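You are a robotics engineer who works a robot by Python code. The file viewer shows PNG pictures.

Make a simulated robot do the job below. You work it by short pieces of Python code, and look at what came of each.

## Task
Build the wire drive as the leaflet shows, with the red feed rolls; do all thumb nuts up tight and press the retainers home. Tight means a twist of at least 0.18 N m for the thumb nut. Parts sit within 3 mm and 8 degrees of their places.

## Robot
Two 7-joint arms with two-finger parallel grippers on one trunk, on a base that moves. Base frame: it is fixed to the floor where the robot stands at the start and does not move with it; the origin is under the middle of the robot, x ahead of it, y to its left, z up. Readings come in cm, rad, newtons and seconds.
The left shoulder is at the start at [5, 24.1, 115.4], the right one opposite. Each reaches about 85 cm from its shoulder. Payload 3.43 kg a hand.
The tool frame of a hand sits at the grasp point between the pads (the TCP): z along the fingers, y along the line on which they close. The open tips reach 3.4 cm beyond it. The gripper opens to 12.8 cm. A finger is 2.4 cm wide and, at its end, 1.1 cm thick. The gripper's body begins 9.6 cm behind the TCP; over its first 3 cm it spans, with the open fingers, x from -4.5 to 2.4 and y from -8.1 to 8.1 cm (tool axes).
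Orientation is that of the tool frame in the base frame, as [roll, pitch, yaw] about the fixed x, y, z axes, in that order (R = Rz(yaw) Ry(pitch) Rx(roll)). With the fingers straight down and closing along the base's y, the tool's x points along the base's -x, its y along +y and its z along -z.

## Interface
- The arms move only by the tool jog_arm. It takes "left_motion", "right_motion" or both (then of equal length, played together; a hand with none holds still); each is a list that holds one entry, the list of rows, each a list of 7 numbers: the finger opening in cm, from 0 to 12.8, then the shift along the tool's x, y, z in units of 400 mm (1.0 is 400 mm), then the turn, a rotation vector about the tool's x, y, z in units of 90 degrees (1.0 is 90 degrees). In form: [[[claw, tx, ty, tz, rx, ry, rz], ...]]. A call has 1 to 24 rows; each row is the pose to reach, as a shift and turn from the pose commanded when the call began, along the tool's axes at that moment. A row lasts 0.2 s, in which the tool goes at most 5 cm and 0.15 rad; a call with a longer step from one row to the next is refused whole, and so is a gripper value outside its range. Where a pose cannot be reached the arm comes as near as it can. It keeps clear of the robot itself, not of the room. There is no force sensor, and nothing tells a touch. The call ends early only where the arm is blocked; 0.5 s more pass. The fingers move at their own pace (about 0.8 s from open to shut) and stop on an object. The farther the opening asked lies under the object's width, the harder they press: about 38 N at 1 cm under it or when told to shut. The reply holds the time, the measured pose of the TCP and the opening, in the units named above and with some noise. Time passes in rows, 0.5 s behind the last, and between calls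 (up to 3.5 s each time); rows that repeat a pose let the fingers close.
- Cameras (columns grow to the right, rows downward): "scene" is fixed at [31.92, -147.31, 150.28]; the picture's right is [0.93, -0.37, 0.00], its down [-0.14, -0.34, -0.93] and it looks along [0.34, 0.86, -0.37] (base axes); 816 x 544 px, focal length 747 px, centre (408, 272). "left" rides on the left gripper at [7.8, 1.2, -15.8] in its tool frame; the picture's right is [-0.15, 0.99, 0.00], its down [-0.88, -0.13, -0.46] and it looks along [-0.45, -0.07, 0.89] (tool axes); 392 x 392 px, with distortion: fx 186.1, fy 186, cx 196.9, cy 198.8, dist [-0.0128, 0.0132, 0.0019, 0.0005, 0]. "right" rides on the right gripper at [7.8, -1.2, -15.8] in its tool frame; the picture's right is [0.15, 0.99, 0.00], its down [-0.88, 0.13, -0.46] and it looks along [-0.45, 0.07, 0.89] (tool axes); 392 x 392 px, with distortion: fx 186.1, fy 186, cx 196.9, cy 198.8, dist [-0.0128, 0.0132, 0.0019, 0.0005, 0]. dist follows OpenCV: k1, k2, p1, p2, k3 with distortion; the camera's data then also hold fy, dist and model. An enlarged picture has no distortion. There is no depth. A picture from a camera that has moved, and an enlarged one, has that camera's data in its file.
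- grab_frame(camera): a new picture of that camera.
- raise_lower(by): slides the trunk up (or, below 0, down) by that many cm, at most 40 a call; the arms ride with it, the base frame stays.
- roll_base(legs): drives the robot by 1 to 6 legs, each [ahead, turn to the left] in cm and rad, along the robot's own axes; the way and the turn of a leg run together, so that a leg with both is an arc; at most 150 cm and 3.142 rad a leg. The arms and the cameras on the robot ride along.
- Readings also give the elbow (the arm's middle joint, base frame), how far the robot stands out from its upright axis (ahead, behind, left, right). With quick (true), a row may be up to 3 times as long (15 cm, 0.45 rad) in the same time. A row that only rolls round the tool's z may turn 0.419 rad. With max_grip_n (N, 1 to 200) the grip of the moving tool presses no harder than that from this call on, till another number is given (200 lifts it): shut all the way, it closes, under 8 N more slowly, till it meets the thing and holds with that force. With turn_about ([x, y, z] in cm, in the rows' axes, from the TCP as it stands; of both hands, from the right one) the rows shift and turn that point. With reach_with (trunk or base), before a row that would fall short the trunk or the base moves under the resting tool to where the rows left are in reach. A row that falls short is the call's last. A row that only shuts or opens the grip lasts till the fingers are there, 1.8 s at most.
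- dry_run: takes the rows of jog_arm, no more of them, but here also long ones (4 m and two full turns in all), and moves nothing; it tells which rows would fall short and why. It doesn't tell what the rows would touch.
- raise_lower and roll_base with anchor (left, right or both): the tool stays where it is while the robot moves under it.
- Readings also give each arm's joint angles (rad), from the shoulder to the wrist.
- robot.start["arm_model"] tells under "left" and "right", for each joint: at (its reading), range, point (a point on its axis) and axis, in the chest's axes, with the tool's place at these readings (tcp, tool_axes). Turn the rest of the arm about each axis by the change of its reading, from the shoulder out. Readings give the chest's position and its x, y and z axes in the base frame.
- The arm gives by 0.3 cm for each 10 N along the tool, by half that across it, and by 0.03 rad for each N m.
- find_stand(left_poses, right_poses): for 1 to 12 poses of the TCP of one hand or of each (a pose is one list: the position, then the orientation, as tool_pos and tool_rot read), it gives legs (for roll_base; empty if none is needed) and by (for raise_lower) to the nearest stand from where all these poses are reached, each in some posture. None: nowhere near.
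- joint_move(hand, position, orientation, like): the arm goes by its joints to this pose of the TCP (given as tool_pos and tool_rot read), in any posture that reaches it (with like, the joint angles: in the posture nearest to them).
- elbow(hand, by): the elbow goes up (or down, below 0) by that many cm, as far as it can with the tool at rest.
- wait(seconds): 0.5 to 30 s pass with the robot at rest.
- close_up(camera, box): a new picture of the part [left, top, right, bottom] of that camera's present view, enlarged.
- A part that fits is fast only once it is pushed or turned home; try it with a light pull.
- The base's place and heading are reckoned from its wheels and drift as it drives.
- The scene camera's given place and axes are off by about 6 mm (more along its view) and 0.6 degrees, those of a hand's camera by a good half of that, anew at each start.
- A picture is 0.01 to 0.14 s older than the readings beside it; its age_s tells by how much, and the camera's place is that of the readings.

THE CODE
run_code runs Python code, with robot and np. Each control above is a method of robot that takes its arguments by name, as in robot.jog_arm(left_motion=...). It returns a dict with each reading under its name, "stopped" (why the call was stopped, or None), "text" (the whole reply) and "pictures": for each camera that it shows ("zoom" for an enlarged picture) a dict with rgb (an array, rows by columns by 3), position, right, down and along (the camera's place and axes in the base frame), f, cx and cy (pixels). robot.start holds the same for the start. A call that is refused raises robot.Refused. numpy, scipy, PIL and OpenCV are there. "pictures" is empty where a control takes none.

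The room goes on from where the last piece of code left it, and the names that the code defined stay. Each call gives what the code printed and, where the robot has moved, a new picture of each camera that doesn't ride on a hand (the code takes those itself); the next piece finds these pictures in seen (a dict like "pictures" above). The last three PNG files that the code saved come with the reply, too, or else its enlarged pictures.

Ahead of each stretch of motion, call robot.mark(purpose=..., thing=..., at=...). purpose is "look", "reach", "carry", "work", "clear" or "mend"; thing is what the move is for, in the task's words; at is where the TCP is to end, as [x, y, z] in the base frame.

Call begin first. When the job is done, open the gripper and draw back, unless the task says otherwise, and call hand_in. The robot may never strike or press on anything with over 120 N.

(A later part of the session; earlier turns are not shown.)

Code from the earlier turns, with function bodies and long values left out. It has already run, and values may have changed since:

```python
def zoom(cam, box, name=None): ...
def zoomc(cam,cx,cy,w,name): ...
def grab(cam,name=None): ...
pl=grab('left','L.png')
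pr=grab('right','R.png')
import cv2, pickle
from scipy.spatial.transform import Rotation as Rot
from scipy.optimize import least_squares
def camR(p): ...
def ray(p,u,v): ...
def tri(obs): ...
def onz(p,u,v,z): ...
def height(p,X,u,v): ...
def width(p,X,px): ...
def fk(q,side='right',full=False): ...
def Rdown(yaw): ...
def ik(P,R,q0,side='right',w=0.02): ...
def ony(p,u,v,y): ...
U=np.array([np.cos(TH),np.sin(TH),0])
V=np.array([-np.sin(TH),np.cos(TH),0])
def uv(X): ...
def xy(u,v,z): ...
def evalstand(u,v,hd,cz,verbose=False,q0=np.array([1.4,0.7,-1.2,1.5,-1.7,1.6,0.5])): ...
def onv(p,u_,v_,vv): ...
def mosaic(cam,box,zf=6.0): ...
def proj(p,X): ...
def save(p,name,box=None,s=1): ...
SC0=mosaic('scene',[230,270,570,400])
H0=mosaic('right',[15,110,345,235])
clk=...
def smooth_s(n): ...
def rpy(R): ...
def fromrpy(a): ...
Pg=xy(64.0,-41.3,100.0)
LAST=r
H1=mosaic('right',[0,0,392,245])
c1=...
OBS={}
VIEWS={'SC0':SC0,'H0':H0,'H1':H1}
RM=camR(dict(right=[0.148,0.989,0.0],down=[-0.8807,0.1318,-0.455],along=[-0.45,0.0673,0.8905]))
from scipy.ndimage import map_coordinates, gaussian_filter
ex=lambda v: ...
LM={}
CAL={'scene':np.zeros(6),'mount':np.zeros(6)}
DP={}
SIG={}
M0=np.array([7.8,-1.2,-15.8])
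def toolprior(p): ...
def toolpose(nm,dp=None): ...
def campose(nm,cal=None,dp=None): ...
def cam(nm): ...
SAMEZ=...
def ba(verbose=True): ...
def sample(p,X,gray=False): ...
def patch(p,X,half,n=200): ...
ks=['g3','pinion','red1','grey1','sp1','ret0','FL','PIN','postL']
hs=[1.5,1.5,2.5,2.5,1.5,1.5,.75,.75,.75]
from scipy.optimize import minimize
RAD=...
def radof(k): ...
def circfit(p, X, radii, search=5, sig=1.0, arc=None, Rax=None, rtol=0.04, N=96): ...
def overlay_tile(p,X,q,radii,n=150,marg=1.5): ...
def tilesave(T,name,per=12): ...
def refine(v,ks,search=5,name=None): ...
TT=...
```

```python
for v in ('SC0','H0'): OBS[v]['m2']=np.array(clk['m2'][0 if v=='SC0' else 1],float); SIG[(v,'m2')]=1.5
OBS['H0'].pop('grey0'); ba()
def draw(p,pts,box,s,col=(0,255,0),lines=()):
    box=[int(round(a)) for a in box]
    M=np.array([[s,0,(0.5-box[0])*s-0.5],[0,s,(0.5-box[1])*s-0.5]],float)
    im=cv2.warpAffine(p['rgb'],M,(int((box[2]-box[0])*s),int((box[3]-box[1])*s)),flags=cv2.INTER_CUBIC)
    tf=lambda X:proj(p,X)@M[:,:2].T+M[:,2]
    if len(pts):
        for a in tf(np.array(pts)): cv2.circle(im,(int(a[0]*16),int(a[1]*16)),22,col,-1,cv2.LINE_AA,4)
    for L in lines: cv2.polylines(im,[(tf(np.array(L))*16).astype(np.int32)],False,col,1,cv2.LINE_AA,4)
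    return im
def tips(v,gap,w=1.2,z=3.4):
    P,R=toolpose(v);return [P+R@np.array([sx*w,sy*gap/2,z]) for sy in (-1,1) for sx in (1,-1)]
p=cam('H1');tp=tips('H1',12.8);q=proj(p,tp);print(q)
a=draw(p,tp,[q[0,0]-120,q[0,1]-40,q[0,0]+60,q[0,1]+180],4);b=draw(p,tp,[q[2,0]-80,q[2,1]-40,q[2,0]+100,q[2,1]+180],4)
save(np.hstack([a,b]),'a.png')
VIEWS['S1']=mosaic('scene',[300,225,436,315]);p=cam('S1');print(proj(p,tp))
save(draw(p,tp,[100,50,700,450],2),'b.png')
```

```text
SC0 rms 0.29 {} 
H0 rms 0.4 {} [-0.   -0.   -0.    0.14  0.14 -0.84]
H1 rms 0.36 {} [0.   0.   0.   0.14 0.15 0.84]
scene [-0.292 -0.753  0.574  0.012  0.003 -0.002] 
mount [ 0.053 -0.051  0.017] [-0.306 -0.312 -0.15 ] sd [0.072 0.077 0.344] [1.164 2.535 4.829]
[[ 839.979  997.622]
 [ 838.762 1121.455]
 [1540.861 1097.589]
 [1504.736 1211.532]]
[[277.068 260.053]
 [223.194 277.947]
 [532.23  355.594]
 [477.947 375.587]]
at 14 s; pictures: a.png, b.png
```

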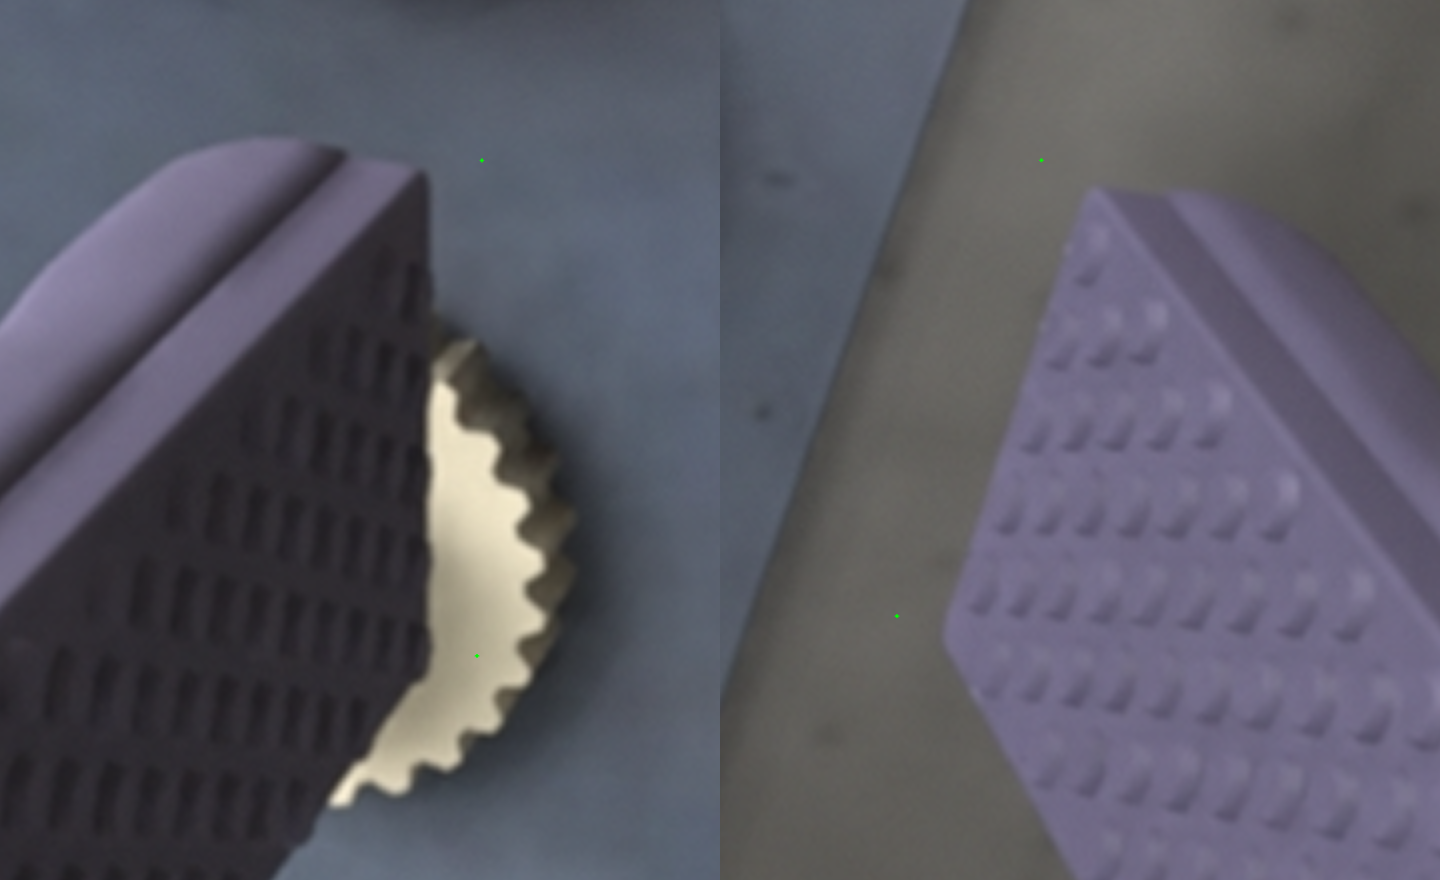

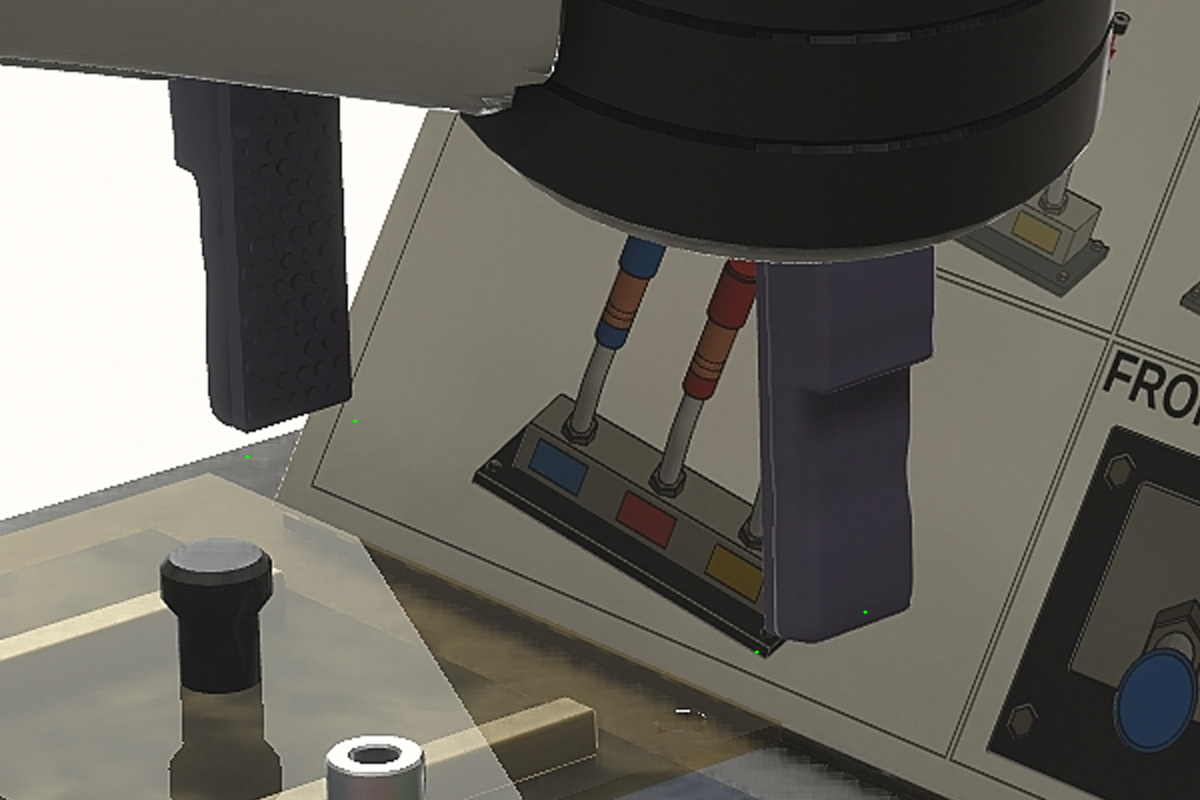

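```python
def uncrop(pt,box,s): 
    box=[int(round(a)) for a in box];return (np.array(pt,float)+0.5)/s+np.array(box[:2])-0.5
q=proj(cam('H1'),tp)
bL=[q[0,0]-120,q[0,1]-40];bR=[q[2,0]-80,q[2,1]-40]
# (camera view, tool view, sx, sy, gap, pixel)
FOBS=[('H1','H1',1,-1,12.78,uncrop((429,169),bL,4)),('H1','H1',-1,-1,12.78,uncrop((428,681),bL,4)),('H1','H1',1,1,12.78,uncrop((375,184),bR,4)),('H1','H1',-1,1,12.78,uncrop((221,644),bR,4)),
('S1','H1',1,-1,12.78,uncrop((353,400),[100,50],2)),('S1','H1',-1,-1,12.78,uncrop((247,433),[100,50],2))]
CAL['fing']=np.array([1.2,0.1])
def ba(verbose=True,only=None):
    names=sorted({k for o in OBS.values() for k in o})
    for k in names:
        if k not in LM:
            ob=[(cam(v),*OBS[v][k]) for v in OBS if k in OBS[v]]
            if len(ob)>1: LM[k]=tri(ob)[0]
    names=[k for k in names if k in LM]; idx={k:i for i,k in enumerate(names)}
    hv=[v for v in OBS if VIEWS[v]['cam']!='scene'];nh=14+6*len(hv)
    x0=np.r_[CAL['scene'],CAL['mount'],CAL['fing'],np.concatenate([DP.get(v,np.zeros(6)) for v in hv]),np.concatenate([LM[k] for k in names])]
    pre={v:([idx[k] for k in OBS[v] if k in idx],np.array([OBS[v][k] for k in OBS[v] if k in idx]).reshape(-1,2),np.array([SIG.get((v,k),1.2) for k in OBS[v] if k in idx])) for v in OBS}
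    L0=np.array([LM[k] for k in names])
    def f(x,rep=False):
        cal={'scene':x[:6],'mount':x[6:12]};D=x[14:nh].reshape(-1,6);L=x[nh:].reshape(-1,3)
        r=[x[:3]/2.0,x[3:6]/np.array([.012,.012,.04]),x[6:9]/0.35,x[9:12]/0.006,(x[12:14]-[1.2,0.1])/0.1,(D/np.array([.035,.035,.035,.0008,.0008,.0008])).ravel(),((L-L0)/20).ravel()]
        CP={v:campose(v,cal,D[hv.index(v)] if v in hv else None) for v in set(OBS)|{a[0] for a in FOBS}}
        def pj(v,X):
            C,R=CP[v];p=VIEWS[v];c=(X-C)@R;return np.c_[p['f']*c[:,0]/c[:,2]+p['cx'],p['f']*c[:,1]/c[:,2]+p['cy']]
        for v in OBS:
            ii,m,sg=pre[v]
            if not len(ii): continue
            e=pj(v,L[ii])-m;r.append((e/sg[:,None]).ravel())
            if rep and (only is None or v in only): print(v,'rms',np.sqrt((e**2).mean()).round(2),{names[i]:tuple(a.round(1).tolist()) for i,a in zip(ii,e) if np.abs(a).max()>1.5},(D[hv.index(v)]*[1,1,1,1000,1000,1000]).round(3) if v in hv else '')
        for v,tv,sx,sy,gap,m in FOBS:
            P,R=toolpose(tv,D[hv.index(tv)]);e=pj(v,(P+R@np.array([sx*x[12],sy*(gap/2+x[13]),3.4]))[None])[0]-m;r.append(e/1.2)
            if rep and only is None: print('  finger',v,e.round(1))
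        for g in SAMEZ:
            ii=[idx[k] for k in g if k in idx]
            if len(ii)>1: r.append((L[ii,2]-L[ii,2].mean())/0.01)
        return np.concatenate(r)
    s=least_squares(f,x0,x_scale='jac',loss='soft_l1',f_scale=2.0,max_nfev=30);x=s.x
    CAL['scene']=x[:6];CAL['mount']=x[6:12];CAL['fing']=x[12:14]
    for i,v in enumerate(hv): DP[v]=x[14+6*i:20+6*i]
    for k,a in zip(names,x[nh:].reshape(-1,3)): LM[k]=a
    if verbose:
        f(x,True);cov=np.linalg.inv(s.jac.T@s.jac);sd=np.sqrt(np.diag(cov))
        print('scene',x[:6],'\nmount',x[6:9],x[9:12]*1000,'sd',sd[6:9],sd[9:12]*1000,'fing',x[12:14])
ba()
for k in ('g3','red1','FL','RL','PIN','FR','RR','postL','sp0','ret0'): print(k,LM[k])
```

```text
SC0 rms 0.29 {} 
H0 rms 0.41 {} [-0.025 -0.006 -0.013  0.079  0.349 -0.76 ]
H1 rms 0.36 {} [0.025 0.006 0.013 0.206 0.326 0.879]
  finger H1 [0.5 0.3]
  finger H1 [ 0.2 -1.1]
  finger H1 [-0.6 -0.1]
  finger H1 [0.4 1.1]
  finger S1 [-0.6 -0.7]
  finger S1 [-1.8  0.6]
scene [-0.29  -0.592  0.13   0.012  0.003 -0.002] 
mount [-0.006 -0.051  0.405] [ 0.063 -0.279 -0.041] sd [0.037 0.026 0.069] [1.084 1.034 1.495] fing [1.206 0.12 ]
g3 [ 74.31  -15.826  84.503]
red1 [70.278 -5.382 83.519]
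FL [ 82.643 -39.048  92.694]
RL [ 86.499 -37.64   92.692]
PIN [ 83.964 -42.642  91.425]
FR [ 85.278 -46.238  92.696]
RR [ 89.124 -44.763  92.682]
postL [ 78.277 -36.371  95.891]
sp0 [75.023 -3.023 87.272]
ret0 [73.443 -9.243 84.014]
at 14 s; pictures: none, as the robot has not moved
```

```python
def circ(X,r,n=36):
    a=np.linspace(0,2*np.pi,n+1);return np.array(X)+r*(np.cos(a)[:,None]*U+np.sin(a)[:,None]*V)
def elev(p,X,w,z0,z1,s=100,grid=True):
    # side elevation through the axis at X, square to the view
    d=X-p['position'];d[2]=0;d/=np.linalg.norm(d);rt=np.array([d[1],-d[0],0])
    zs=np.arange(z1,z0,-1/s);xs=np.arange(-w,w,1/s)
    G=np.array([X[0],X[1],0])+xs[None,:,None]*rt+zs[:,None,None]*np.array([0,0,1.])
    im=sample(p,G).copy()
    if grid:
        for z in np.arange(np.ceil(z0*2)/2,z1,0.5):
            y=int(round((z1-z)*s));cv2.line(im,(0,y),(12,y),(0,255,0),1);cv2.line(im,(im.shape[1]//2-3,y),(im.shape[1]//2+3,y),(0,255,0),1)
            if z==int(z): cv2.putText(im,str(int(z)),(14,y+4),0,0.4,(0,255,0),1)
    return im
p=cam('SC0')
LM['nut1']=onz(p,959,330,84.6);LM['knob']=onz(p,628,58,87.3)
save(np.hstack([elev(p,LM[k],w,81,88,70) for k,w in [('g3',2.4),('pinion',2.1),('red1',2.2),('sp1',1.2),('ret0',1.5),('nut1',1.5)]]),'a.png')
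save(np.hstack([elev(p,LM[k],w,88.5,96.5,100) for k,w in [('FL',1),('FR',1),('RL',1),('RR',1),('PIN',1),('m1',1),('postL',1),('postR',1)]]),'b.png')
def teeth(p,X,z,r0,r1,ns=range(18,34),arc=None):
    ang=np.linspace(0,2*np.pi,720,endpoint=False);rs=np.linspace(r0,r1,5)
    G=np.array([X[0],X[1],z])+rs[:,None,None]*np.stack([np.cos(ang),np.sin(ang),0*ang],1)[None]
    I=sample(p,G).astype(float)[...,:2].mean(axis=(0,2));I=I-gaussian_filter(I,20,mode='wrap')
    if arc is not None: I=I*(((np.degrees(ang)-arc[0])%360)<((arc[1]-arc[0])%360))
    c={n:(I*np.exp(1j*n*ang)).mean() for n in ns};n=max(c,key=lambda n:abs(c[n]))
    return n,np.degrees(np.angle(c[n]))/n%(360/n),abs(c[n])
for k in ('g0','g1','g2','g3'): print(k,[np.round(teeth(cam(v),LM[k],83.27,1.98,2.12),2) for v in ('H0','H1')])
print([np.round(teeth(cam(v),LM['pinion'],83.27,1.65,1.8),2) for v in ('H0','H1')])
save(np.hstack([patch(cam('H1'),np.r_[LM['g3'][:2],83.27],2.5,500),patch(cam('H1'),np.r_[LM['pinion'][:2],83.27],2.5,500)]),'c.png')
```

```text
g0 [array([26.  ,  1.27, 31.7 ]), array([26.  ,  1.47, 25.31])]
g1 [array([26.  ,  9.75, 32.77]), array([26.  , 10.74, 12.14])]
g2 [array([26. ,  2.3, 31.5]), array([26.  ,  2.61, 22.25])]
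g3 [array([26.  , 12.19, 28.72]), array([26.  , 12.45, 21.36])]
[array([22.  ,  1.64, 26.65]), array([22.  ,  1.97, 16.6 ])]
at 14 s; pictures: a.png, b.png, c.png
```

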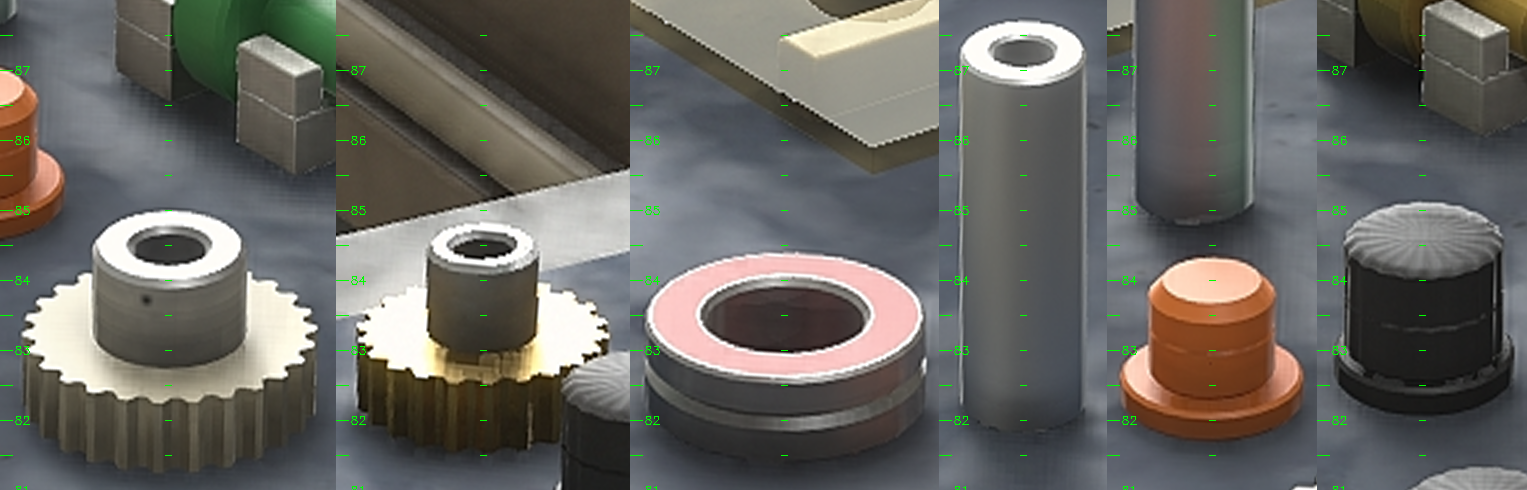

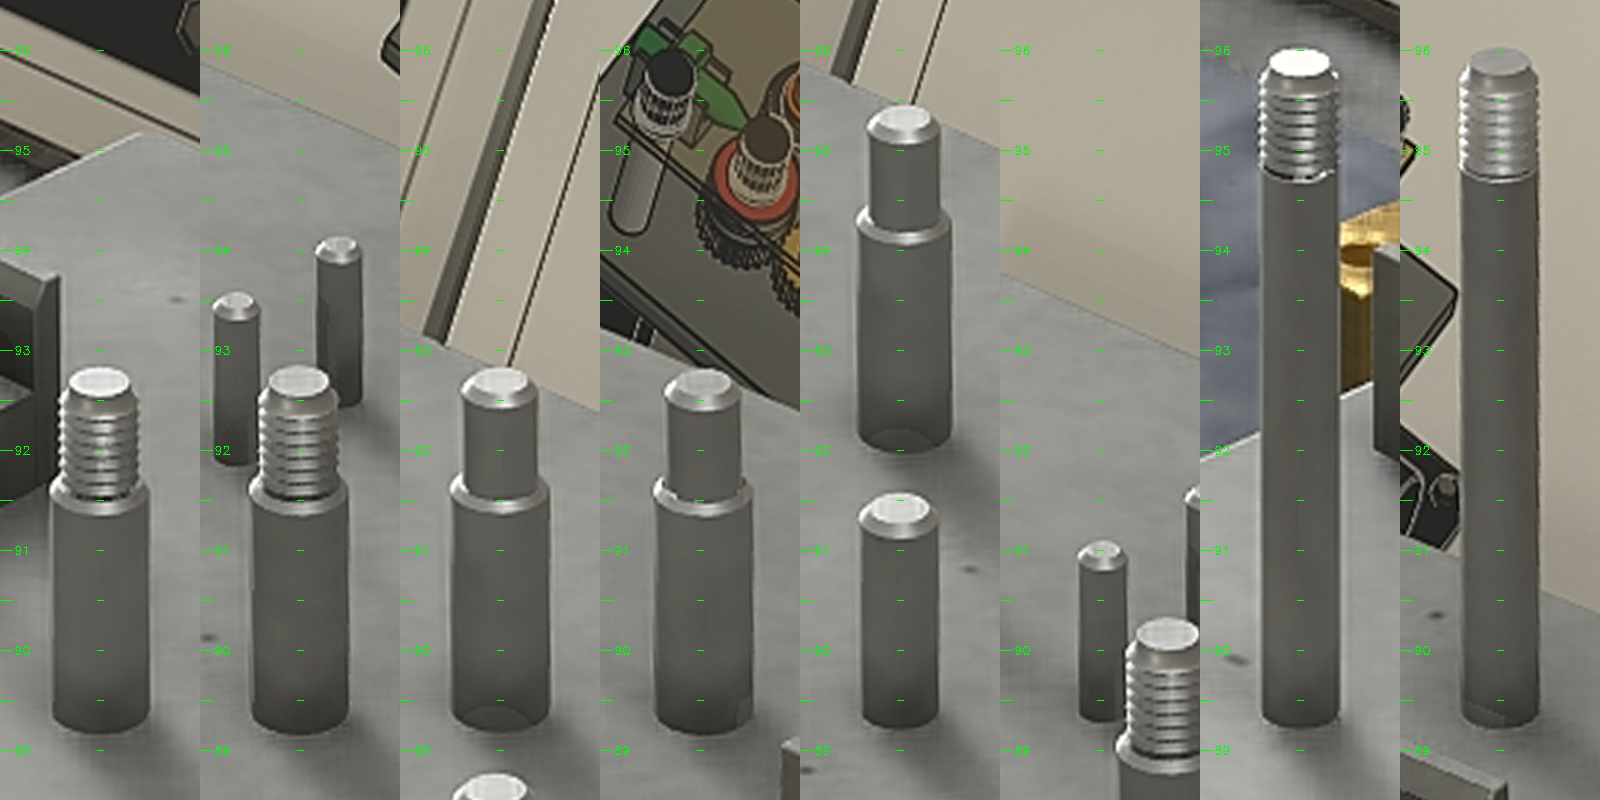

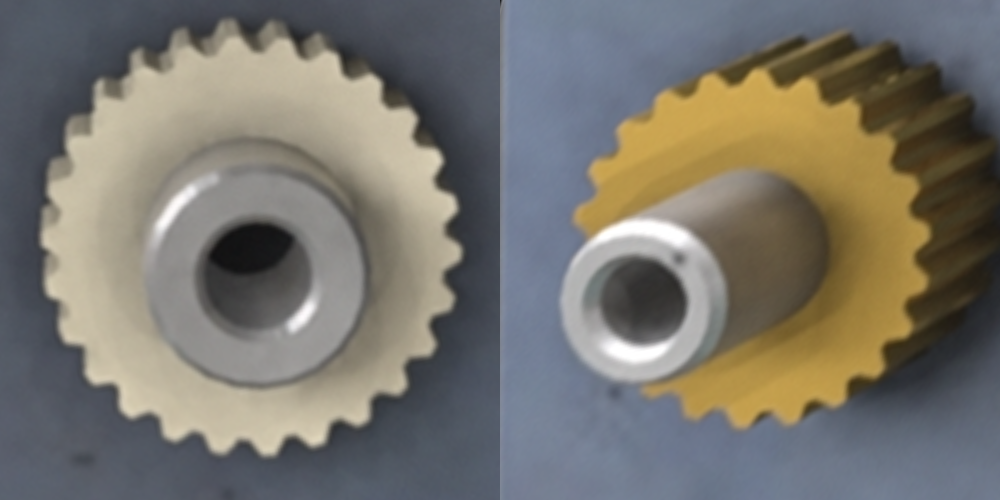

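```python
TH=np.radians(20.2);U=np.array([np.cos(TH),np.sin(TH),0]);V=np.array([-np.sin(TH),np.cos(TH),0]);Z=np.array([0,0,1.])
ZM,ZP=82.25,89.42
def Rpsi(psi): return Rdown(TH+np.pi+np.radians(psi))
ST={'P':Pg.copy(),'psi':23-20.2,'g':12.8,'tilt':np.zeros(3)}   # commanded state
LOG=[]
def plan(wps,amax=1.4):
    # wps: dicts with P, psi, g, v (cm per row on the way to it), r (corner radius), tilt
    cur=dict(ST);N=[np.r_[cur['P'],cur['psi'],cur['g'],cur['tilt']]];Vs=[];Rs=[]
    for w in wps:
        cur.update({k:w[k] for k in ('P','psi','g','tilt') if k in w});N.append(np.r_[cur['P'],cur['psi'],cur['g'],cur['tilt']]);Vs.append(w.get('v',4.6));Rs.append(w.get('r',2.5))
    N=np.array(N);KW=4.6/8.0  # cm per degree
    ln=lambda d:np.maximum(np.linalg.norm(d[...,:3],axis=-1),KW*np.hypot(d[...,3],np.degrees(np.linalg.norm(d[...,5:],axis=-1))))
    pts=[N[0]];vl=[]
    def line(a,b,v):
        n=max(1,int(ln(b-a)/0.05))
        for t in np.arange(1,n+1)/n: pts.append(a+(b-a)*t);vl.append(v)
    a=N[0]
    for i in range(1,len(N)):
        if i<len(N)-1 and Rs[i-1]>0:
            l0,l1=max(ln(N[i]-N[i-1]),1e-6),max(ln(N[i+1]-N[i]),1e-6);r=min(Rs[i-1],0.5*l0,0.5*l1)
            b=N[i]+(N[i-1]-N[i])*r/l0;c=N[i]+(N[i+1]-N[i])*r/l1;line(a,b,Vs[i-1])
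            for t in np.arange(1,41)/40: pts.append((1-t)**2*b+2*t*(1-t)*N[i]+t*t*c);vl.append(min(Vs[i-1],max(Vs[i],1.6*np.sqrt(r))) if t<.5 else min(Vs[i],max(Vs[i-1],1.6*np.sqrt(r))))
            a=c
        else: line(a,N[i],Vs[i-1]);a=N[i]
    pts=np.array(pts);ds=np.maximum(ln(np.diff(pts,axis=0)),1e-6);v=np.r_[0,np.minimum(vl,np.r_[vl[1:],0])]
    for i in range(len(ds)): v[i+1]=min(v[i+1],np.sqrt(v[i]**2+2*amax*ds[i]))
    for i in range(len(ds)-1,-1,-1): v[i]=min(v[i],np.sqrt(v[i+1]**2+2*amax*ds[i]))
    t=np.r_[0,np.cumsum(2*ds/np.maximum(v[1:]+v[:-1],0.05))];n=max(1,int(np.ceil(t[-1])))
    return np.array([[np.interp(x,t,pts[:,j]) for j in range(pts.shape[1])] for x in np.arange(1,n+1)*t[-1]/n])
def Rof(s): return ex(s[5:8])@Rpsi(s[3])
def torows(S):
    R0=ex(ST['tilt'])@Rpsi(ST['psi'])
    return [[float(np.clip(s[4],0,12.8))]+[float(a) for a in R0.T@(s[:3]-ST['P'])/40]+[float(a) for a in Rot.from_matrix(R0.T@Rof(s)).as_rotvec()/(np.pi/2)] for s in S]
def hold(S,n=1,g=None):
    s=(S[-1] if S is not None else np.r_[ST['P'],ST['psi'],ST['g'],ST['tilt']]).copy()
    if g is not None: s[4]=g
    return np.vstack(([S] if S is not None else [])+[s]*n)
def play(S,quiet=False,**kw):
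    global LAST
    parts=[S] if len(S)<=24 else np.array_split(S,int(np.ceil(len(S)/24)))
    for Sx in parts:
        r=robot.jog_arm(right_motion=[torows(Sx)],**kw);s=Sx[-1];LAST=r
        ST.update(P=s[:3].copy(),psi=s[3],g=s[4],tilt=s[5:8].copy())
        e=np.array(r['right_tool_pos'])-s[:3];er=Rot.from_matrix(fromrpy(r['right_tool_rot'])@Rof(s).T).as_rotvec()
        LOG.append((s.copy(),e,er,r['right_joint angles'],r['chest position']))
        if not quiet or r['stopped']: print('t',r['t'],'rows',len(Sx),'cmd',uv(s[:3]).round(2),round(s[3],1),'err',uv(e).round(2),(uv(er)*1000).round(1),'gap',r['right_finger_gap'],'q',np.round(r['right_joint angles'],2),'cz',r['chest position'][2],'STOP '+str(r['stopped']) if r['stopped'] else '')
        if r['stopped']: print(r['text']);raise RuntimeError('stopped')
    return r
def mk(p,t,P): robot.mark(purpose=p,thing=t,at=[round(float(a),2) for a in P])
def at(k,z): return np.r_[LM[k][:2],z]
mk('reach','gear',at('g3',86.85))
S=plan([dict(P=at('g3',89.6),psi=0,g=3.4,v=3)]);S[:,4]=3.4;print(len(S))
r=play(S);print(r['text'])
```

```text
417
t 19.8 rows 24 cmd [ 64.69 -40.2   99.4 ] 2.6 err [-0.09 -0.02 -0.03] [-2.5 -1.1  0.4] gap 3.44 q [ 1.37  0.87 -1.22  1.91 -1.63  1.8   1.04] cz 120.0 
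t 25.0 rows 24 cmd [ 64.66 -40.22  98.8 ] 2.5 err [ 0.08 -0.01 -0.05] [-2.5 -1.1  3.2] gap 3.44 q [ 1.36  0.87 -1.23  1.91 -1.64  1.79  1.03] cz 120.0 
t 29.9 rows 24 cmd [ 64.64 -40.23  98.2 ] 2.3 err [-0.13 -0.02 -0.06] [-0.6 -0.  -1. ] gap 3.44 q [ 1.35  0.87 -1.23  1.91 -1.65  1.78  1.04] cz 120.0 
t 34.8 rows 23 cmd [ 64.61 -40.25  97.63] 2.2 err [-0.06 -0.07 -0.06] [-0.6 -0.   1.7] gap 3.44 q [ 1.34  0.88 -1.24  1.92 -1.66  1.76  1.04] cz 120.0 
t 39.5 rows 23 cmd [ 64.59 -40.27  97.06] 2.0 err [ 0.08  0.06 -0.02] [-0.6 -0.   4.4] gap 3.44 q [ 1.33  0.88 -1.24  1.92 -1.67  1.75  1.04] cz 120.0 
t 44.2 rows 23 cmd [ 64.56 -40.29  96.48] 1.9 err [-0.07  0.08 -0.05] [-1.5 -2.  -2.9] gap 3.44 q [ 1.32  0.88 -1.25  1.92 -1.68  1.74  1.05] cz 120.0 
t 48.9 rows 23 cmd [ 64.54 -40.31  95.91] 1.7 err [-0.06 -0.06 -0.03] [-1.5 -2.  -0.2] gap 3.44 q [ 1.31  0.88 -1.25  1.92 -1.69  1.73  1.04] cz 120.0 
t 53.6 rows 23 cmd [ 64.52 -40.33  95.34] 1.5 err [-0.    0.02  0.09] [-1.5 -2.   2.5] gap 3.44 q [ 1.29  0.88 -1.26  1.92 -1.7   1.72  1.04] cz 120.0 
t 58.5 rows 23 cmd [ 64.49 -40.35  94.76] 1.4 err [ 0.13 -0.02 -0.04] [-1.5 -2.   5.2] gap 3.44 q [ 1.28  0.88 -1.26  1.92 -1.72  1.71  1.04] cz 120.0 
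t 63.4 rows 23 cmd [ 64.47 -40.36  94.19] 1.2 err [ 0.1  -0.06 -0.07] [-1.6 -0.  -0.1] gap 3.44 q [ 1.27  0.88 -1.27  1.92 -1.73  1.7   1.05] cz 120.0 
t 68.1 rows 23 cmd [ 64.44 -40.38  93.62] 1.1 err [-0.09  0.06  0.07] [-1.6 -0.   2.6] gap 3.44 q [ 1.26  0.88 -1.27  1.92 -1.74  1.69  1.05] cz 120.0 
t 72.9 rows 23 cmd [ 64.42 -40.4   93.04] 0.9 err [ 0.12 -0.04 -0.04] [-1.6 -0.   5.3] gap 3.44 q [ 1.25  0.89 -1.28  1.92 -1.75  1.68  1.05] cz 120.0 
t 77.6 rows 23 cmd [ 64.39 -40.42  92.47] 0.8 err [ 0.04 -0.13 -0.01] [-1.6 -0.  -2. ] gap 3.44 q [ 1.24  0.89 -1.28  1.91 -1.76  1.67  1.05] cz 120.0 
t 82.3 rows 23 cmd [ 64.37 -40.44  91.89] 0.6 err [ 0.15 -0.02  0.13] [-1.6 -0.   0.7] gap 3.44 q [ 1.23  0.89 -1.29  1.91 -1.77  1.66  1.05] cz 120.0 
t 87.1 rows 23 cmd [ 64.35 -40.46  91.32] 0.5 err [ 0.09  0.02 -0.01] [-1.6 -0.   3.4] gap 3.44 q [ 1.22  0.89 -1.29  1.91 -1.78  1.65  1.05] cz 120.0 
t 92.0 rows 23 cmd [ 64.32 -40.47  90.75] 0.3 err [-0.01 -0.16 -0.03] [-0.6 -1.  -0.9] gap 3.44 q [ 1.21  0.89 -1.3   1.91 -1.79  1.63  1.05] cz 120.0 
t 96.7 rows 23 cmd [ 64.3  -40.49  90.17] 0.2 err [-0.   -0.02  0.01] [-0.6 -1.   0.7] gap 3.44 q [ 1.2   0.89 -1.3   1.91 -1.8   1.62  1.05] cz 120.0 
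t 101.4 rows 23 cmd [ 64.27 -40.51  89.6 ] 0.0 err [0.1  0.   0.05] [-0.6 -1.   3.4] gap 3.44 q [ 1.19  0.89 -1.31  1.9  -1.81  1.61  1.05] cz 120.0 
t: 101.4
left_tool_pos: [37.63, 34.34, 116.87]
left_tool_rot: [-3.141, 0.0, -1.849]
left_finger_gap: 12.82
left_joint angles: [2.7, 1.363, -2.073, 2.033, -1.091, 2.011, -1.56]
left_elbow: [11.54, 40.17, 127.06]
right_tool_pos: [74.4, -15.79, 89.65]
right_tool_rot: [3.141, -0.001, 0.356]
right_finger_gap: 3.44
right_joint angles: [1.187, 0.887, -1.306, 1.902, -1.812, 1.614, 1.052]
right_elbow: [67.5, -45.32, 112.27]
right joints allow a turn about the tool's z of: [1.92, -4.014]
trunk travel left (down, up): [-37.0, 3.1]
robot x, y, heading: [25.39, -12.51, 0.43]
stands out: [53.1, 28.0, 60.6, 53.6]
chest position: [25.45, -12.81, 120.0]
chest axes: [[0.9085, 0.4178, 0.0], [-0.4178, 0.9085, 0.0], [0.0, 0.0, 1.0]]
at 101 s; pictures: scene
```

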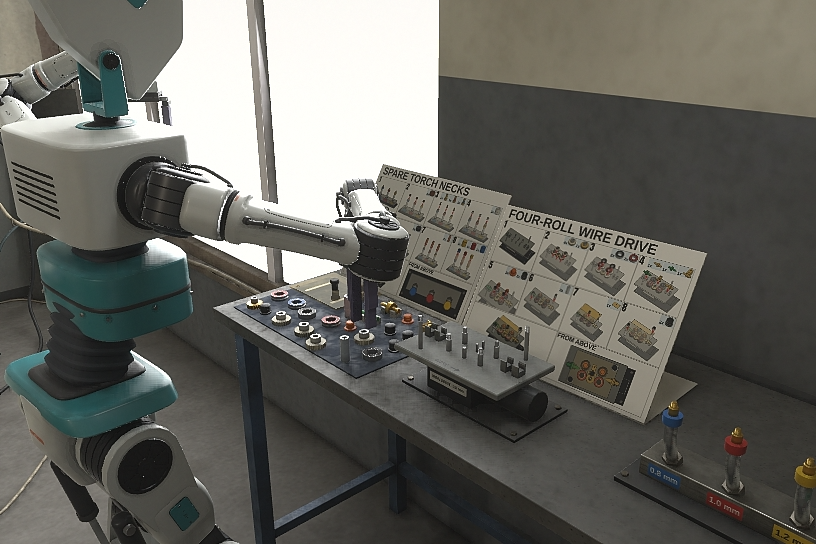

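```python
import inspect
_plan=plan
def plan(wps,amax=1.4,nmax=30):
    wps=[{**w,'v':float(w.get('v',4.6))} for w in wps]
    S=_plan(wps,amax)
    assert len(S)<=nmax,len(S)
    return S
print(len(plan([dict(P=at('g3',100),v=3)])),len(plan([dict(P=at('g3',102)),dict(P=at('RL',102)),dict(P=at('RL',98.5),v=2)])))
Rb=Rot.from_euler('z',0.4311).as_matrix()
for s,e,er,q,c in LOG:
    P,R=fk(np.array(q));P=Rb@P+np.array([25.46,-12.8,120.0]);R=Rb@R
    print(uv(e).round(2),uv(P-s[:3]).round(2),(uv(er)*1000).round(1),(uv(Rot.from_matrix(R@Rof(s).T).as_rotvec())*1000).round(1),c,q)
```

```text
6 13
[-0.09 -0.02 -0.03] [-0.09  0.02  0.05] [-2.5 -1.1  0.4] [-1.6  0.2  2.2] [25.45, -12.81, 120.0] [1.372, 0.867, -1.222, 1.906, -1.63, 1.799, 1.04]
[ 0.08 -0.01 -0.05] [ 0.02 -0.07  0.08] [-2.5 -1.1  3.2] [-1.6 -1.3  4.1] [25.45, -12.82, 120.0] [1.361, 0.871, -1.227, 1.906, -1.642, 1.787, 1.035]
[-0.13 -0.02 -0.06] [-0.05 -0.07 -0.01] [-0.6 -0.  -1. ] [-2.9  1.3 -2.6] [25.45, -12.81, 120.0] [1.347, 0.873, -1.232, 1.909, -1.653, 1.777, 1.044]
[-0.06 -0.07 -0.06] [-0.09 -0.1   0.05] [-0.6 -0.   1.7] [-2.3 -0.8  1.8] [25.45, -12.81, 120.0] [1.337, 0.878, -1.237, 1.915, -1.663, 1.765, 1.042]
[ 0.08  0.06 -0.02] [-0.08  0.04  0.02] [-0.6 -0.   4.4] [-2.1 -0.2  5.3] [25.45, -12.81, 120.0] [1.326, 0.876, -1.243, 1.915, -1.674, 1.754, 1.042]
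[-0.07  0.08 -0.05] [-0.04  0.04  0.12] [-1.5 -2.  -2.9] [-1.2 -1.7 -3.2] [25.45, -12.81, 120.0] [1.316, 0.878, -1.246, 1.916, -1.684, 1.744, 1.051]
[-0.06 -0.06 -0.03] [-0.01 -0.1   0.16] [-1.5 -2.  -0.2] [-1.2 -1.3 -0. ] [25.45, -12.81, 120.0] [1.306, 0.883, -1.251, 1.916, -1.693, 1.733, 1.045]
[-0.    0.02  0.09] [-0.09 -0.05  0.06] [-1.5 -2.   2.5] [-3.   0.5  3.8] [25.45, -12.81, 120.0] [1.293, 0.883, -1.257, 1.918, -1.705, 1.723, 1.045]
[ 0.13 -0.02 -0.04] [-0.03  0.04  0.1 ] [-1.5 -2.   5.2] [-0.8 -1.7  6.8] [25.45, -12.81, 120.0] [1.283, 0.883, -1.262, 1.918, -1.716, 1.71, 1.044]
[ 0.1  -0.06 -0.07] [-0.04 -0.04  0.05] [-1.6 -0.  -0.1] [-1.8  0.7 -1.7] [25.45, -12.81, 120.0] [1.271, 0.885, -1.267, 1.916, -1.726, 1.7, 1.051]
[-0.09  0.06  0.07] [-0.09  0.05  0.06] [-1.6 -0.   2.6] [-1.4  0.1  1.5] [25.45, -12.81, 120.0] [1.26, 0.885, -1.272, 1.918, -1.737, 1.689, 1.052]
[ 0.12 -0.04 -0.04] [-0.   -0.04  0.06] [-1.6 -0.   5.3] [-2.2 -1.3  4.3] [25.45, -12.81, 120.0] [1.25, 0.887, -1.278, 1.915, -1.749, 1.677, 1.047]
[ 0.04 -0.13 -0.01] [ 0.01 -0.07  0.04] [-1.6 -0.  -2. ] [-2.4  1.3 -1.8] [25.45, -12.81, 120.0] [1.239, 0.887, -1.283, 1.911, -1.758, 1.667, 1.052]
[ 0.15 -0.02  0.13] [-0.04  0.01  0.15] [-1.6 -0.   0.7] [-1.8  0.   2.6] [25.45, -12.81, 120.0] [1.229, 0.887, -1.286, 1.913, -1.768, 1.658, 1.052]
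[ 0.09  0.02 -0.01] [ 0.02 -0.07  0.09] [-1.6 -0.   3.4] [-2.8 -0.3  3.8] [25.45, -12.81, 120.0] [1.218, 0.888, -1.292, 1.909, -1.78, 1.646, 1.049]
[-0.01 -0.16 -0.03] [-0.02 -0.12  0.05] [-0.6 -1.  -0.9] [-2.8 -0.  -1. ] [25.45, -12.81, 120.0] [1.206, 0.89, -1.297, 1.908, -1.791, 1.634, 1.054]
[-0.   -0.02  0.01] [-0.06 -0.06  0.08] [-0.6 -1.   0.7] [-3.5  0.8  2.2] [25.45, -12.81, 120.0] [1.196, 0.888, -1.302, 1.906, -1.801, 1.625, 1.054]
[0.1  0.   0.05] [ 0.04 -0.04  0.16] [-0.6 -1.   3.4] [-2.9 -1.6  4.4] [25.45, -12.81, 120.0] [1.187, 0.887, -1.306, 1.902, -1.812, 1.614, 1.052]
at 101 s; pictures: none, as the robot has not moved
```

```python
NV=[2]
def visible(v,X,gap,r=0.0):
    # rough test: inside the picture, not behind fingers or gripper body
    p=cam(v);H,W=p['rgb'].shape[:2];P,R=toolpose(v)
    for Y in ([X] if r==0 else circ(X,r,8)[:8]):
        q=proj(p,Y)
        if not(8<q[0]<W-8 and 8<q[1]<H-8): return False
        c=R.T@(p['position']-P);y=R.T@(Y-P)
        for z in np.arange(-9.6,min(3.45,y[2]),0.2):
            a=c+(y-c)*(z-c[2])/(y[2]-c[2]);th=1.2 if z>-1.5 else 2.0
            if abs(a[0])<1.4 and gap/2-0.02<abs(a[1])<gap/2+th+0.15: return False
            if z<-9.3 and a[0]<2.6: return False
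    return True
def handview(box=(60,40,340,245)):
    v='H%d'%NV[0];NV[0]+=1
    p=mosaic('right',list(box));rd=dict(right_tool_pos=(np.array(LAST['right_tool_pos'])+ST['P'])/2,right_tool_rot=LAST['right_tool_rot'])
    p['read']=rd;p['gap']=LAST['right_finger_gap'];p['cmd']=dict(ST);p['raw']=np.array(LAST['right_tool_pos']);VIEWS[v]=p;return v
GONE=set()
def pnp(v,sp=0.05):
    ks=[k for k in OBS[v] if k in LM];L=np.array([LM[k] for k in ks]);m=np.array([OBS[v][k] for k in ks]);sg=np.array([SIG.get((v,k),1.2) for k in ks]);p=VIEWS[v]
    def f(d):
        C,R=campose(v,CAL,d);c=(L-C)@R;e=np.c_[p['f']*c[:,0]/c[:,2]+p['cx'],p['f']*c[:,1]/c[:,2]+p['cy']]-m
        return np.r_[(e/np.hypot(sg,0.5)[:,None]).ravel(),d/np.array([sp,sp,sp,.001,.001,.001])]
    s=least_squares(f,np.zeros(6),x_scale=[1,1,1,.02,.02,.02],loss='soft_l1',f_scale=1.5);DP[v]=s.x
    e=s.fun[:-6].reshape(-1,2)*np.hypot(sg,0.5)[:,None]
    print(v,'pnp',uv(s.x[:3]).round(3),(uv(s.x[3:])*1000).round(1),{k:tuple(a.round(1).tolist()) for k,a in zip(ks,e)})
def report(v):
    P,R=toolpose(v);c=VIEWS[v]['cmd'];print(v,'true-cmd',uv(P-c['P']).round(3),'rot',(uv(Rot.from_matrix(R@(ex(c['tilt'])@Rpsi(c['psi'])).T).as_rotvec())*1000).round(1))
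v=handview((10,10,382,245));gap=VIEWS[v]['gap']
ks=[k for k in LM if radof(k) and visible(v,LM[k],gap,max(radof(k)))];print(ks)
T,o=refine(v,ks,search=9,name='b.png');ba();report(v)
p=cam(v);tp=tips(v,gap+2*CAL['fing'][1]);H_,W_=p['rgb'].shape[:2]
save(draw(p,tp,[0,0,W_,H_],0.7),'a.png');q=proj(p,tp).mean(0)
save(draw(p,tp,[q[0]-200,q[1]-200,q[0]+200,q[1]+150],3),'c.png');bx=[q[0]-200,q[1]-200]
```

```text
['g0', 'g1', 'g3', 'grey0', 'red1', 'ret0', 'ret1', 'sp0']
SC0 rms 0.29 {} 
H0 rms 0.43 {} [-0.014 -0.    -0.008  0.222  0.273 -1.248]
H1 rms 0.38 {} [0.063 0.029 0.009 0.456 0.032 0.225]
H2 rms 0.25 {} [-0.037 -0.029 -0.001 -0.151  0.244  0.968]
  finger H1 [0.5 0.3]
  finger H1 [ 0.2 -1.2]
  finger H1 [-0.6 -0.2]
  finger H1 [0.4 0.9]
  finger S1 [-0.5 -0.9]
  finger S1 [-1.7  0.4]
scene [-0.39  -0.67   0.152  0.012  0.003 -0.003] 
mount [ 0.006 -0.051  0.393] [-0.34  -0.345  0.104] sd [0.032 0.025 0.051] [1.009 1.006 1.487] fing [1.207 0.125]
H2 true-cmd [ 0.004 -0.013  0.024] rot [-1.6  0.   4. ]
at 101 s; pictures: b.png, a.png, c.png
```

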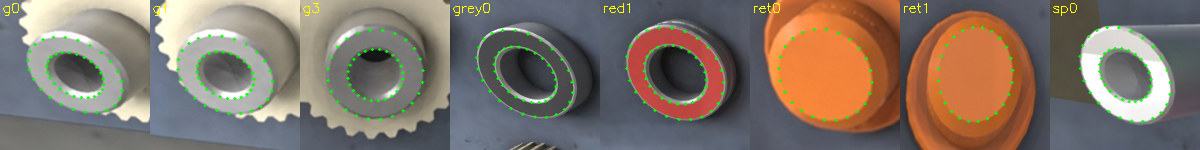

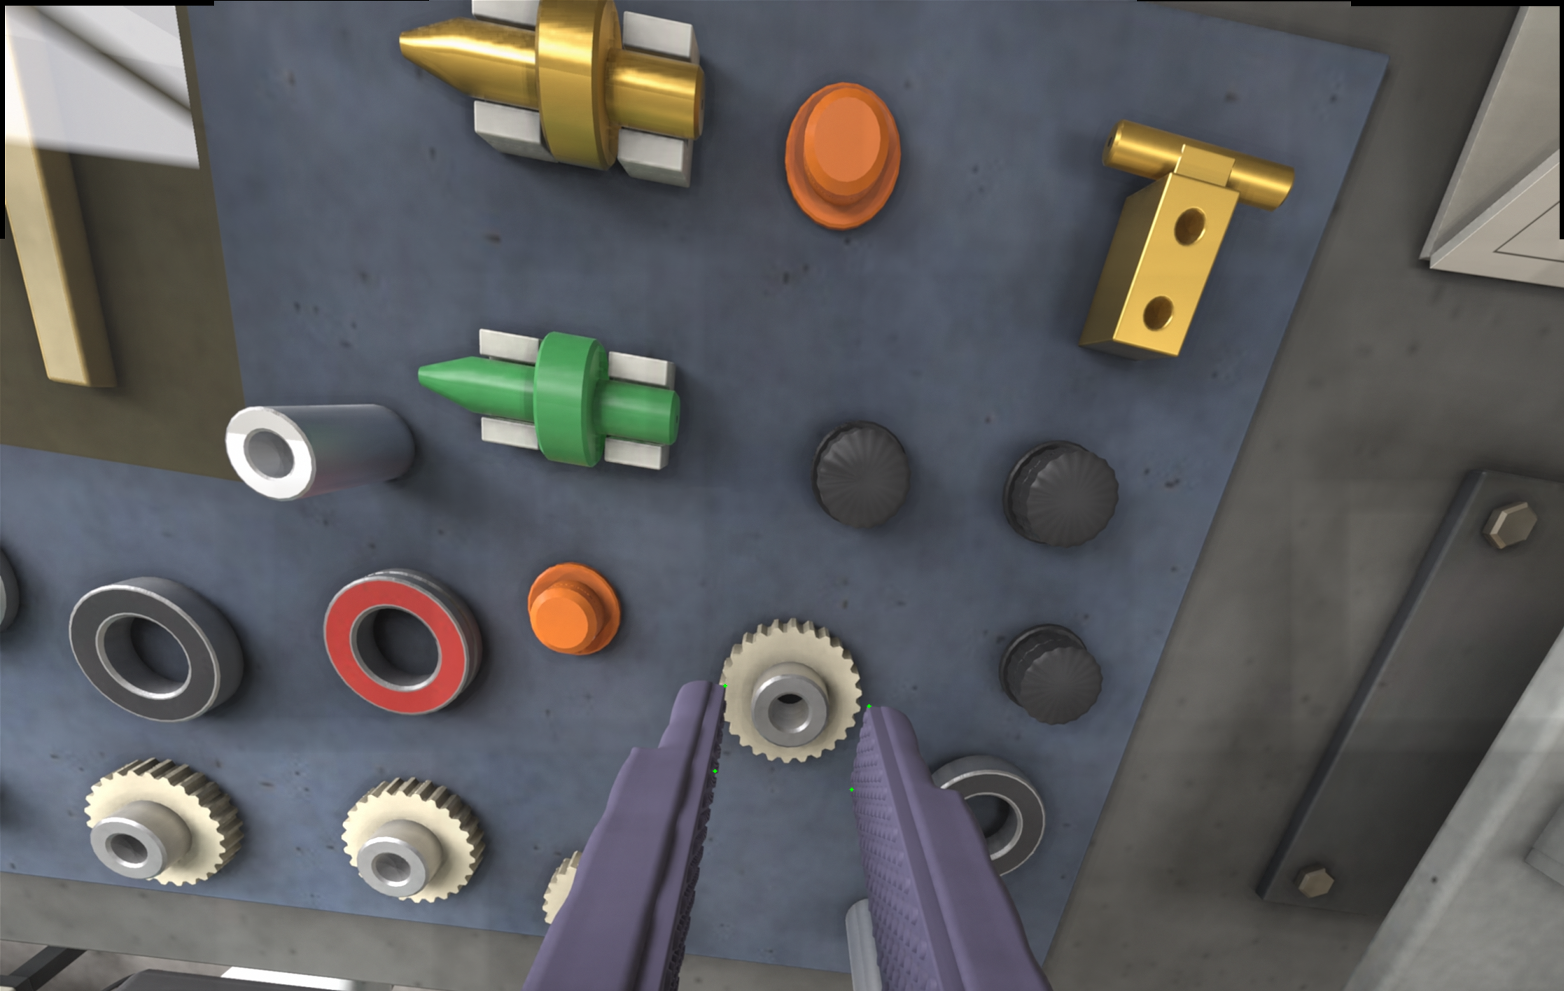

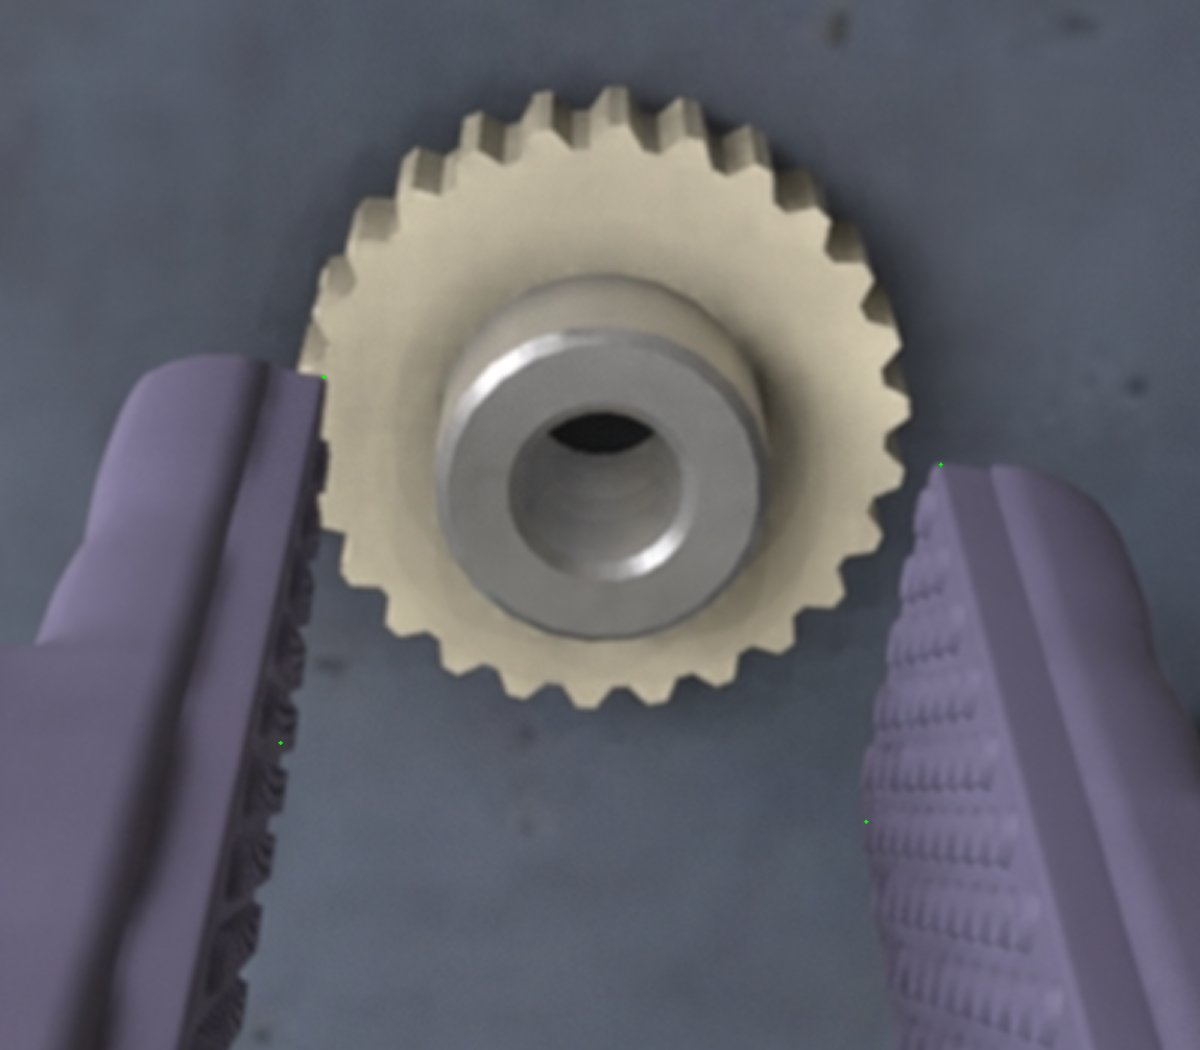

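```python
for k in LM: print(k,uv(LM[k]).round(2),end='; ')
print()
PH={k:np.mean([teeth(cam(v_),LM[k],LM[k][2]-1.25,1.98,2.12)[1] for v_ in ('H0',)]) for k in ('g0','g1','g2','g3')};PH['pinion']=teeth(cam('H0'),LM['pinion'],83.25,1.65,1.8)[1];print(PH,teeth(cam('H2'),LM['g3'],83.25,1.98,2.12))
def grasp(P,force,v=1.2,psi=None,via=()):
    w=dict(P=P,v=v)
    if psi is not None: w['psi']=psi
    S=plan(list(via)+[w]);S=hold(hold(S,1),1,g=0);r=play(S,max_grip_n=force);return r
mk('reach','gear',at('g3',86.9))
r=grasp(at('g3',86.9),25)
assert 1.8<r['right_finger_gap']<2.4
mk('carry','gear',at('RL',94.07))
S=plan([dict(P=at('g3',99.3),r=5),dict(P=at('RL',99.3),r=1.5),dict(P=at('RL',98.3),v=1.5)]);r=play(S)
v=handview((10,10,382,245));gap=VIEWS[v]['gap'];p=cam(v);H_,W_=p['rgb'].shape[:2]
save(draw(p,[LM[k] for k in ('FL','FR','RL','RR','PIN','m1','m2','postL','postR')],[0,0,W_,H_],0.8),'a.png')
SC=mosaic('scene',[410,290,546,380]);VIEWS['S2']=SC;save(SC,'b.png',s=1.5)
```

```text
FL [ 64.1  -65.2   92.68]; FR [ 64.08 -72.86  92.68]; PIN [ 64.09 -69.03  91.41]; RL [ 68.21 -65.21  92.68]; RR [ 68.2  -72.81  92.67]; blue [ 64.17 -16.22  83.5 ]; g0 [ 56.85 -21.17  84.48]; g1 [ 57.37 -29.11  84.48]; g2 [ 55.76 -35.52  84.48]; g3 [ 64.31 -40.51  84.48]; grey0 [ 62.85 -22.2   83.5 ]; grey1 [ 61.04 -47.19  83.5 ]; m1 [ 67.37 -68.98  90.98]; m2 [ 68.94 -69.02  90.98]; matc0 [53.6  -6.15 82.37]; matc1 [ 53.7  -51.44  82.37]; pinion [57.15 -9.69 84.48]; postL [ 60.92 -61.17  95.88]; postR [ 71.38 -76.89  95.88]; red0 [63.97 -9.48 83.5 ]; red1 [ 64.16 -29.28  83.5 ]; ret0 [ 65.78 -34.03  83.99]; ret1 [ 77.07 -39.76  84.  ]; sp0 [ 69.42 -28.72  87.26]; sp1 [ 56.25 -44.65  87.25]; nut1 [ 70.01 -41.99  84.6 ]; knob [ 73.05 -19.03  87.3 ]; 
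{'g0': np.float64(1.2412665783176675), 'g1': np.float64(9.721478876926717), 'g2': np.float64(2.2690314060726373), 'g3': np.float64(12.14065736269022), 'pinion': np.float64(1.6044556234508747)} (26, np.float64(12.589826479380976), np.float64(19.02393816894421))
t 103.4 rows 6 cmd [ 64.31 -40.51  86.9 ] 0.0 err [ 0.14  0.04 -0.01] [-0.6 -1.   3.4] gap 2.07 q [ 1.14  0.88 -1.33  1.88 -1.86  1.56  1.04] cz 120.0 
t 106.2 rows 12 cmd [ 68.21 -65.21  98.3 ] 0.0 err [0.07 0.11 0.15] [-2.6 -1.   4.4] gap 2.06 q [ 1.3   1.27 -1.16  1.53 -1.66  1.71  0.31] cz 120.06
at 106 s; pictures: scene, a.png, b.png
```

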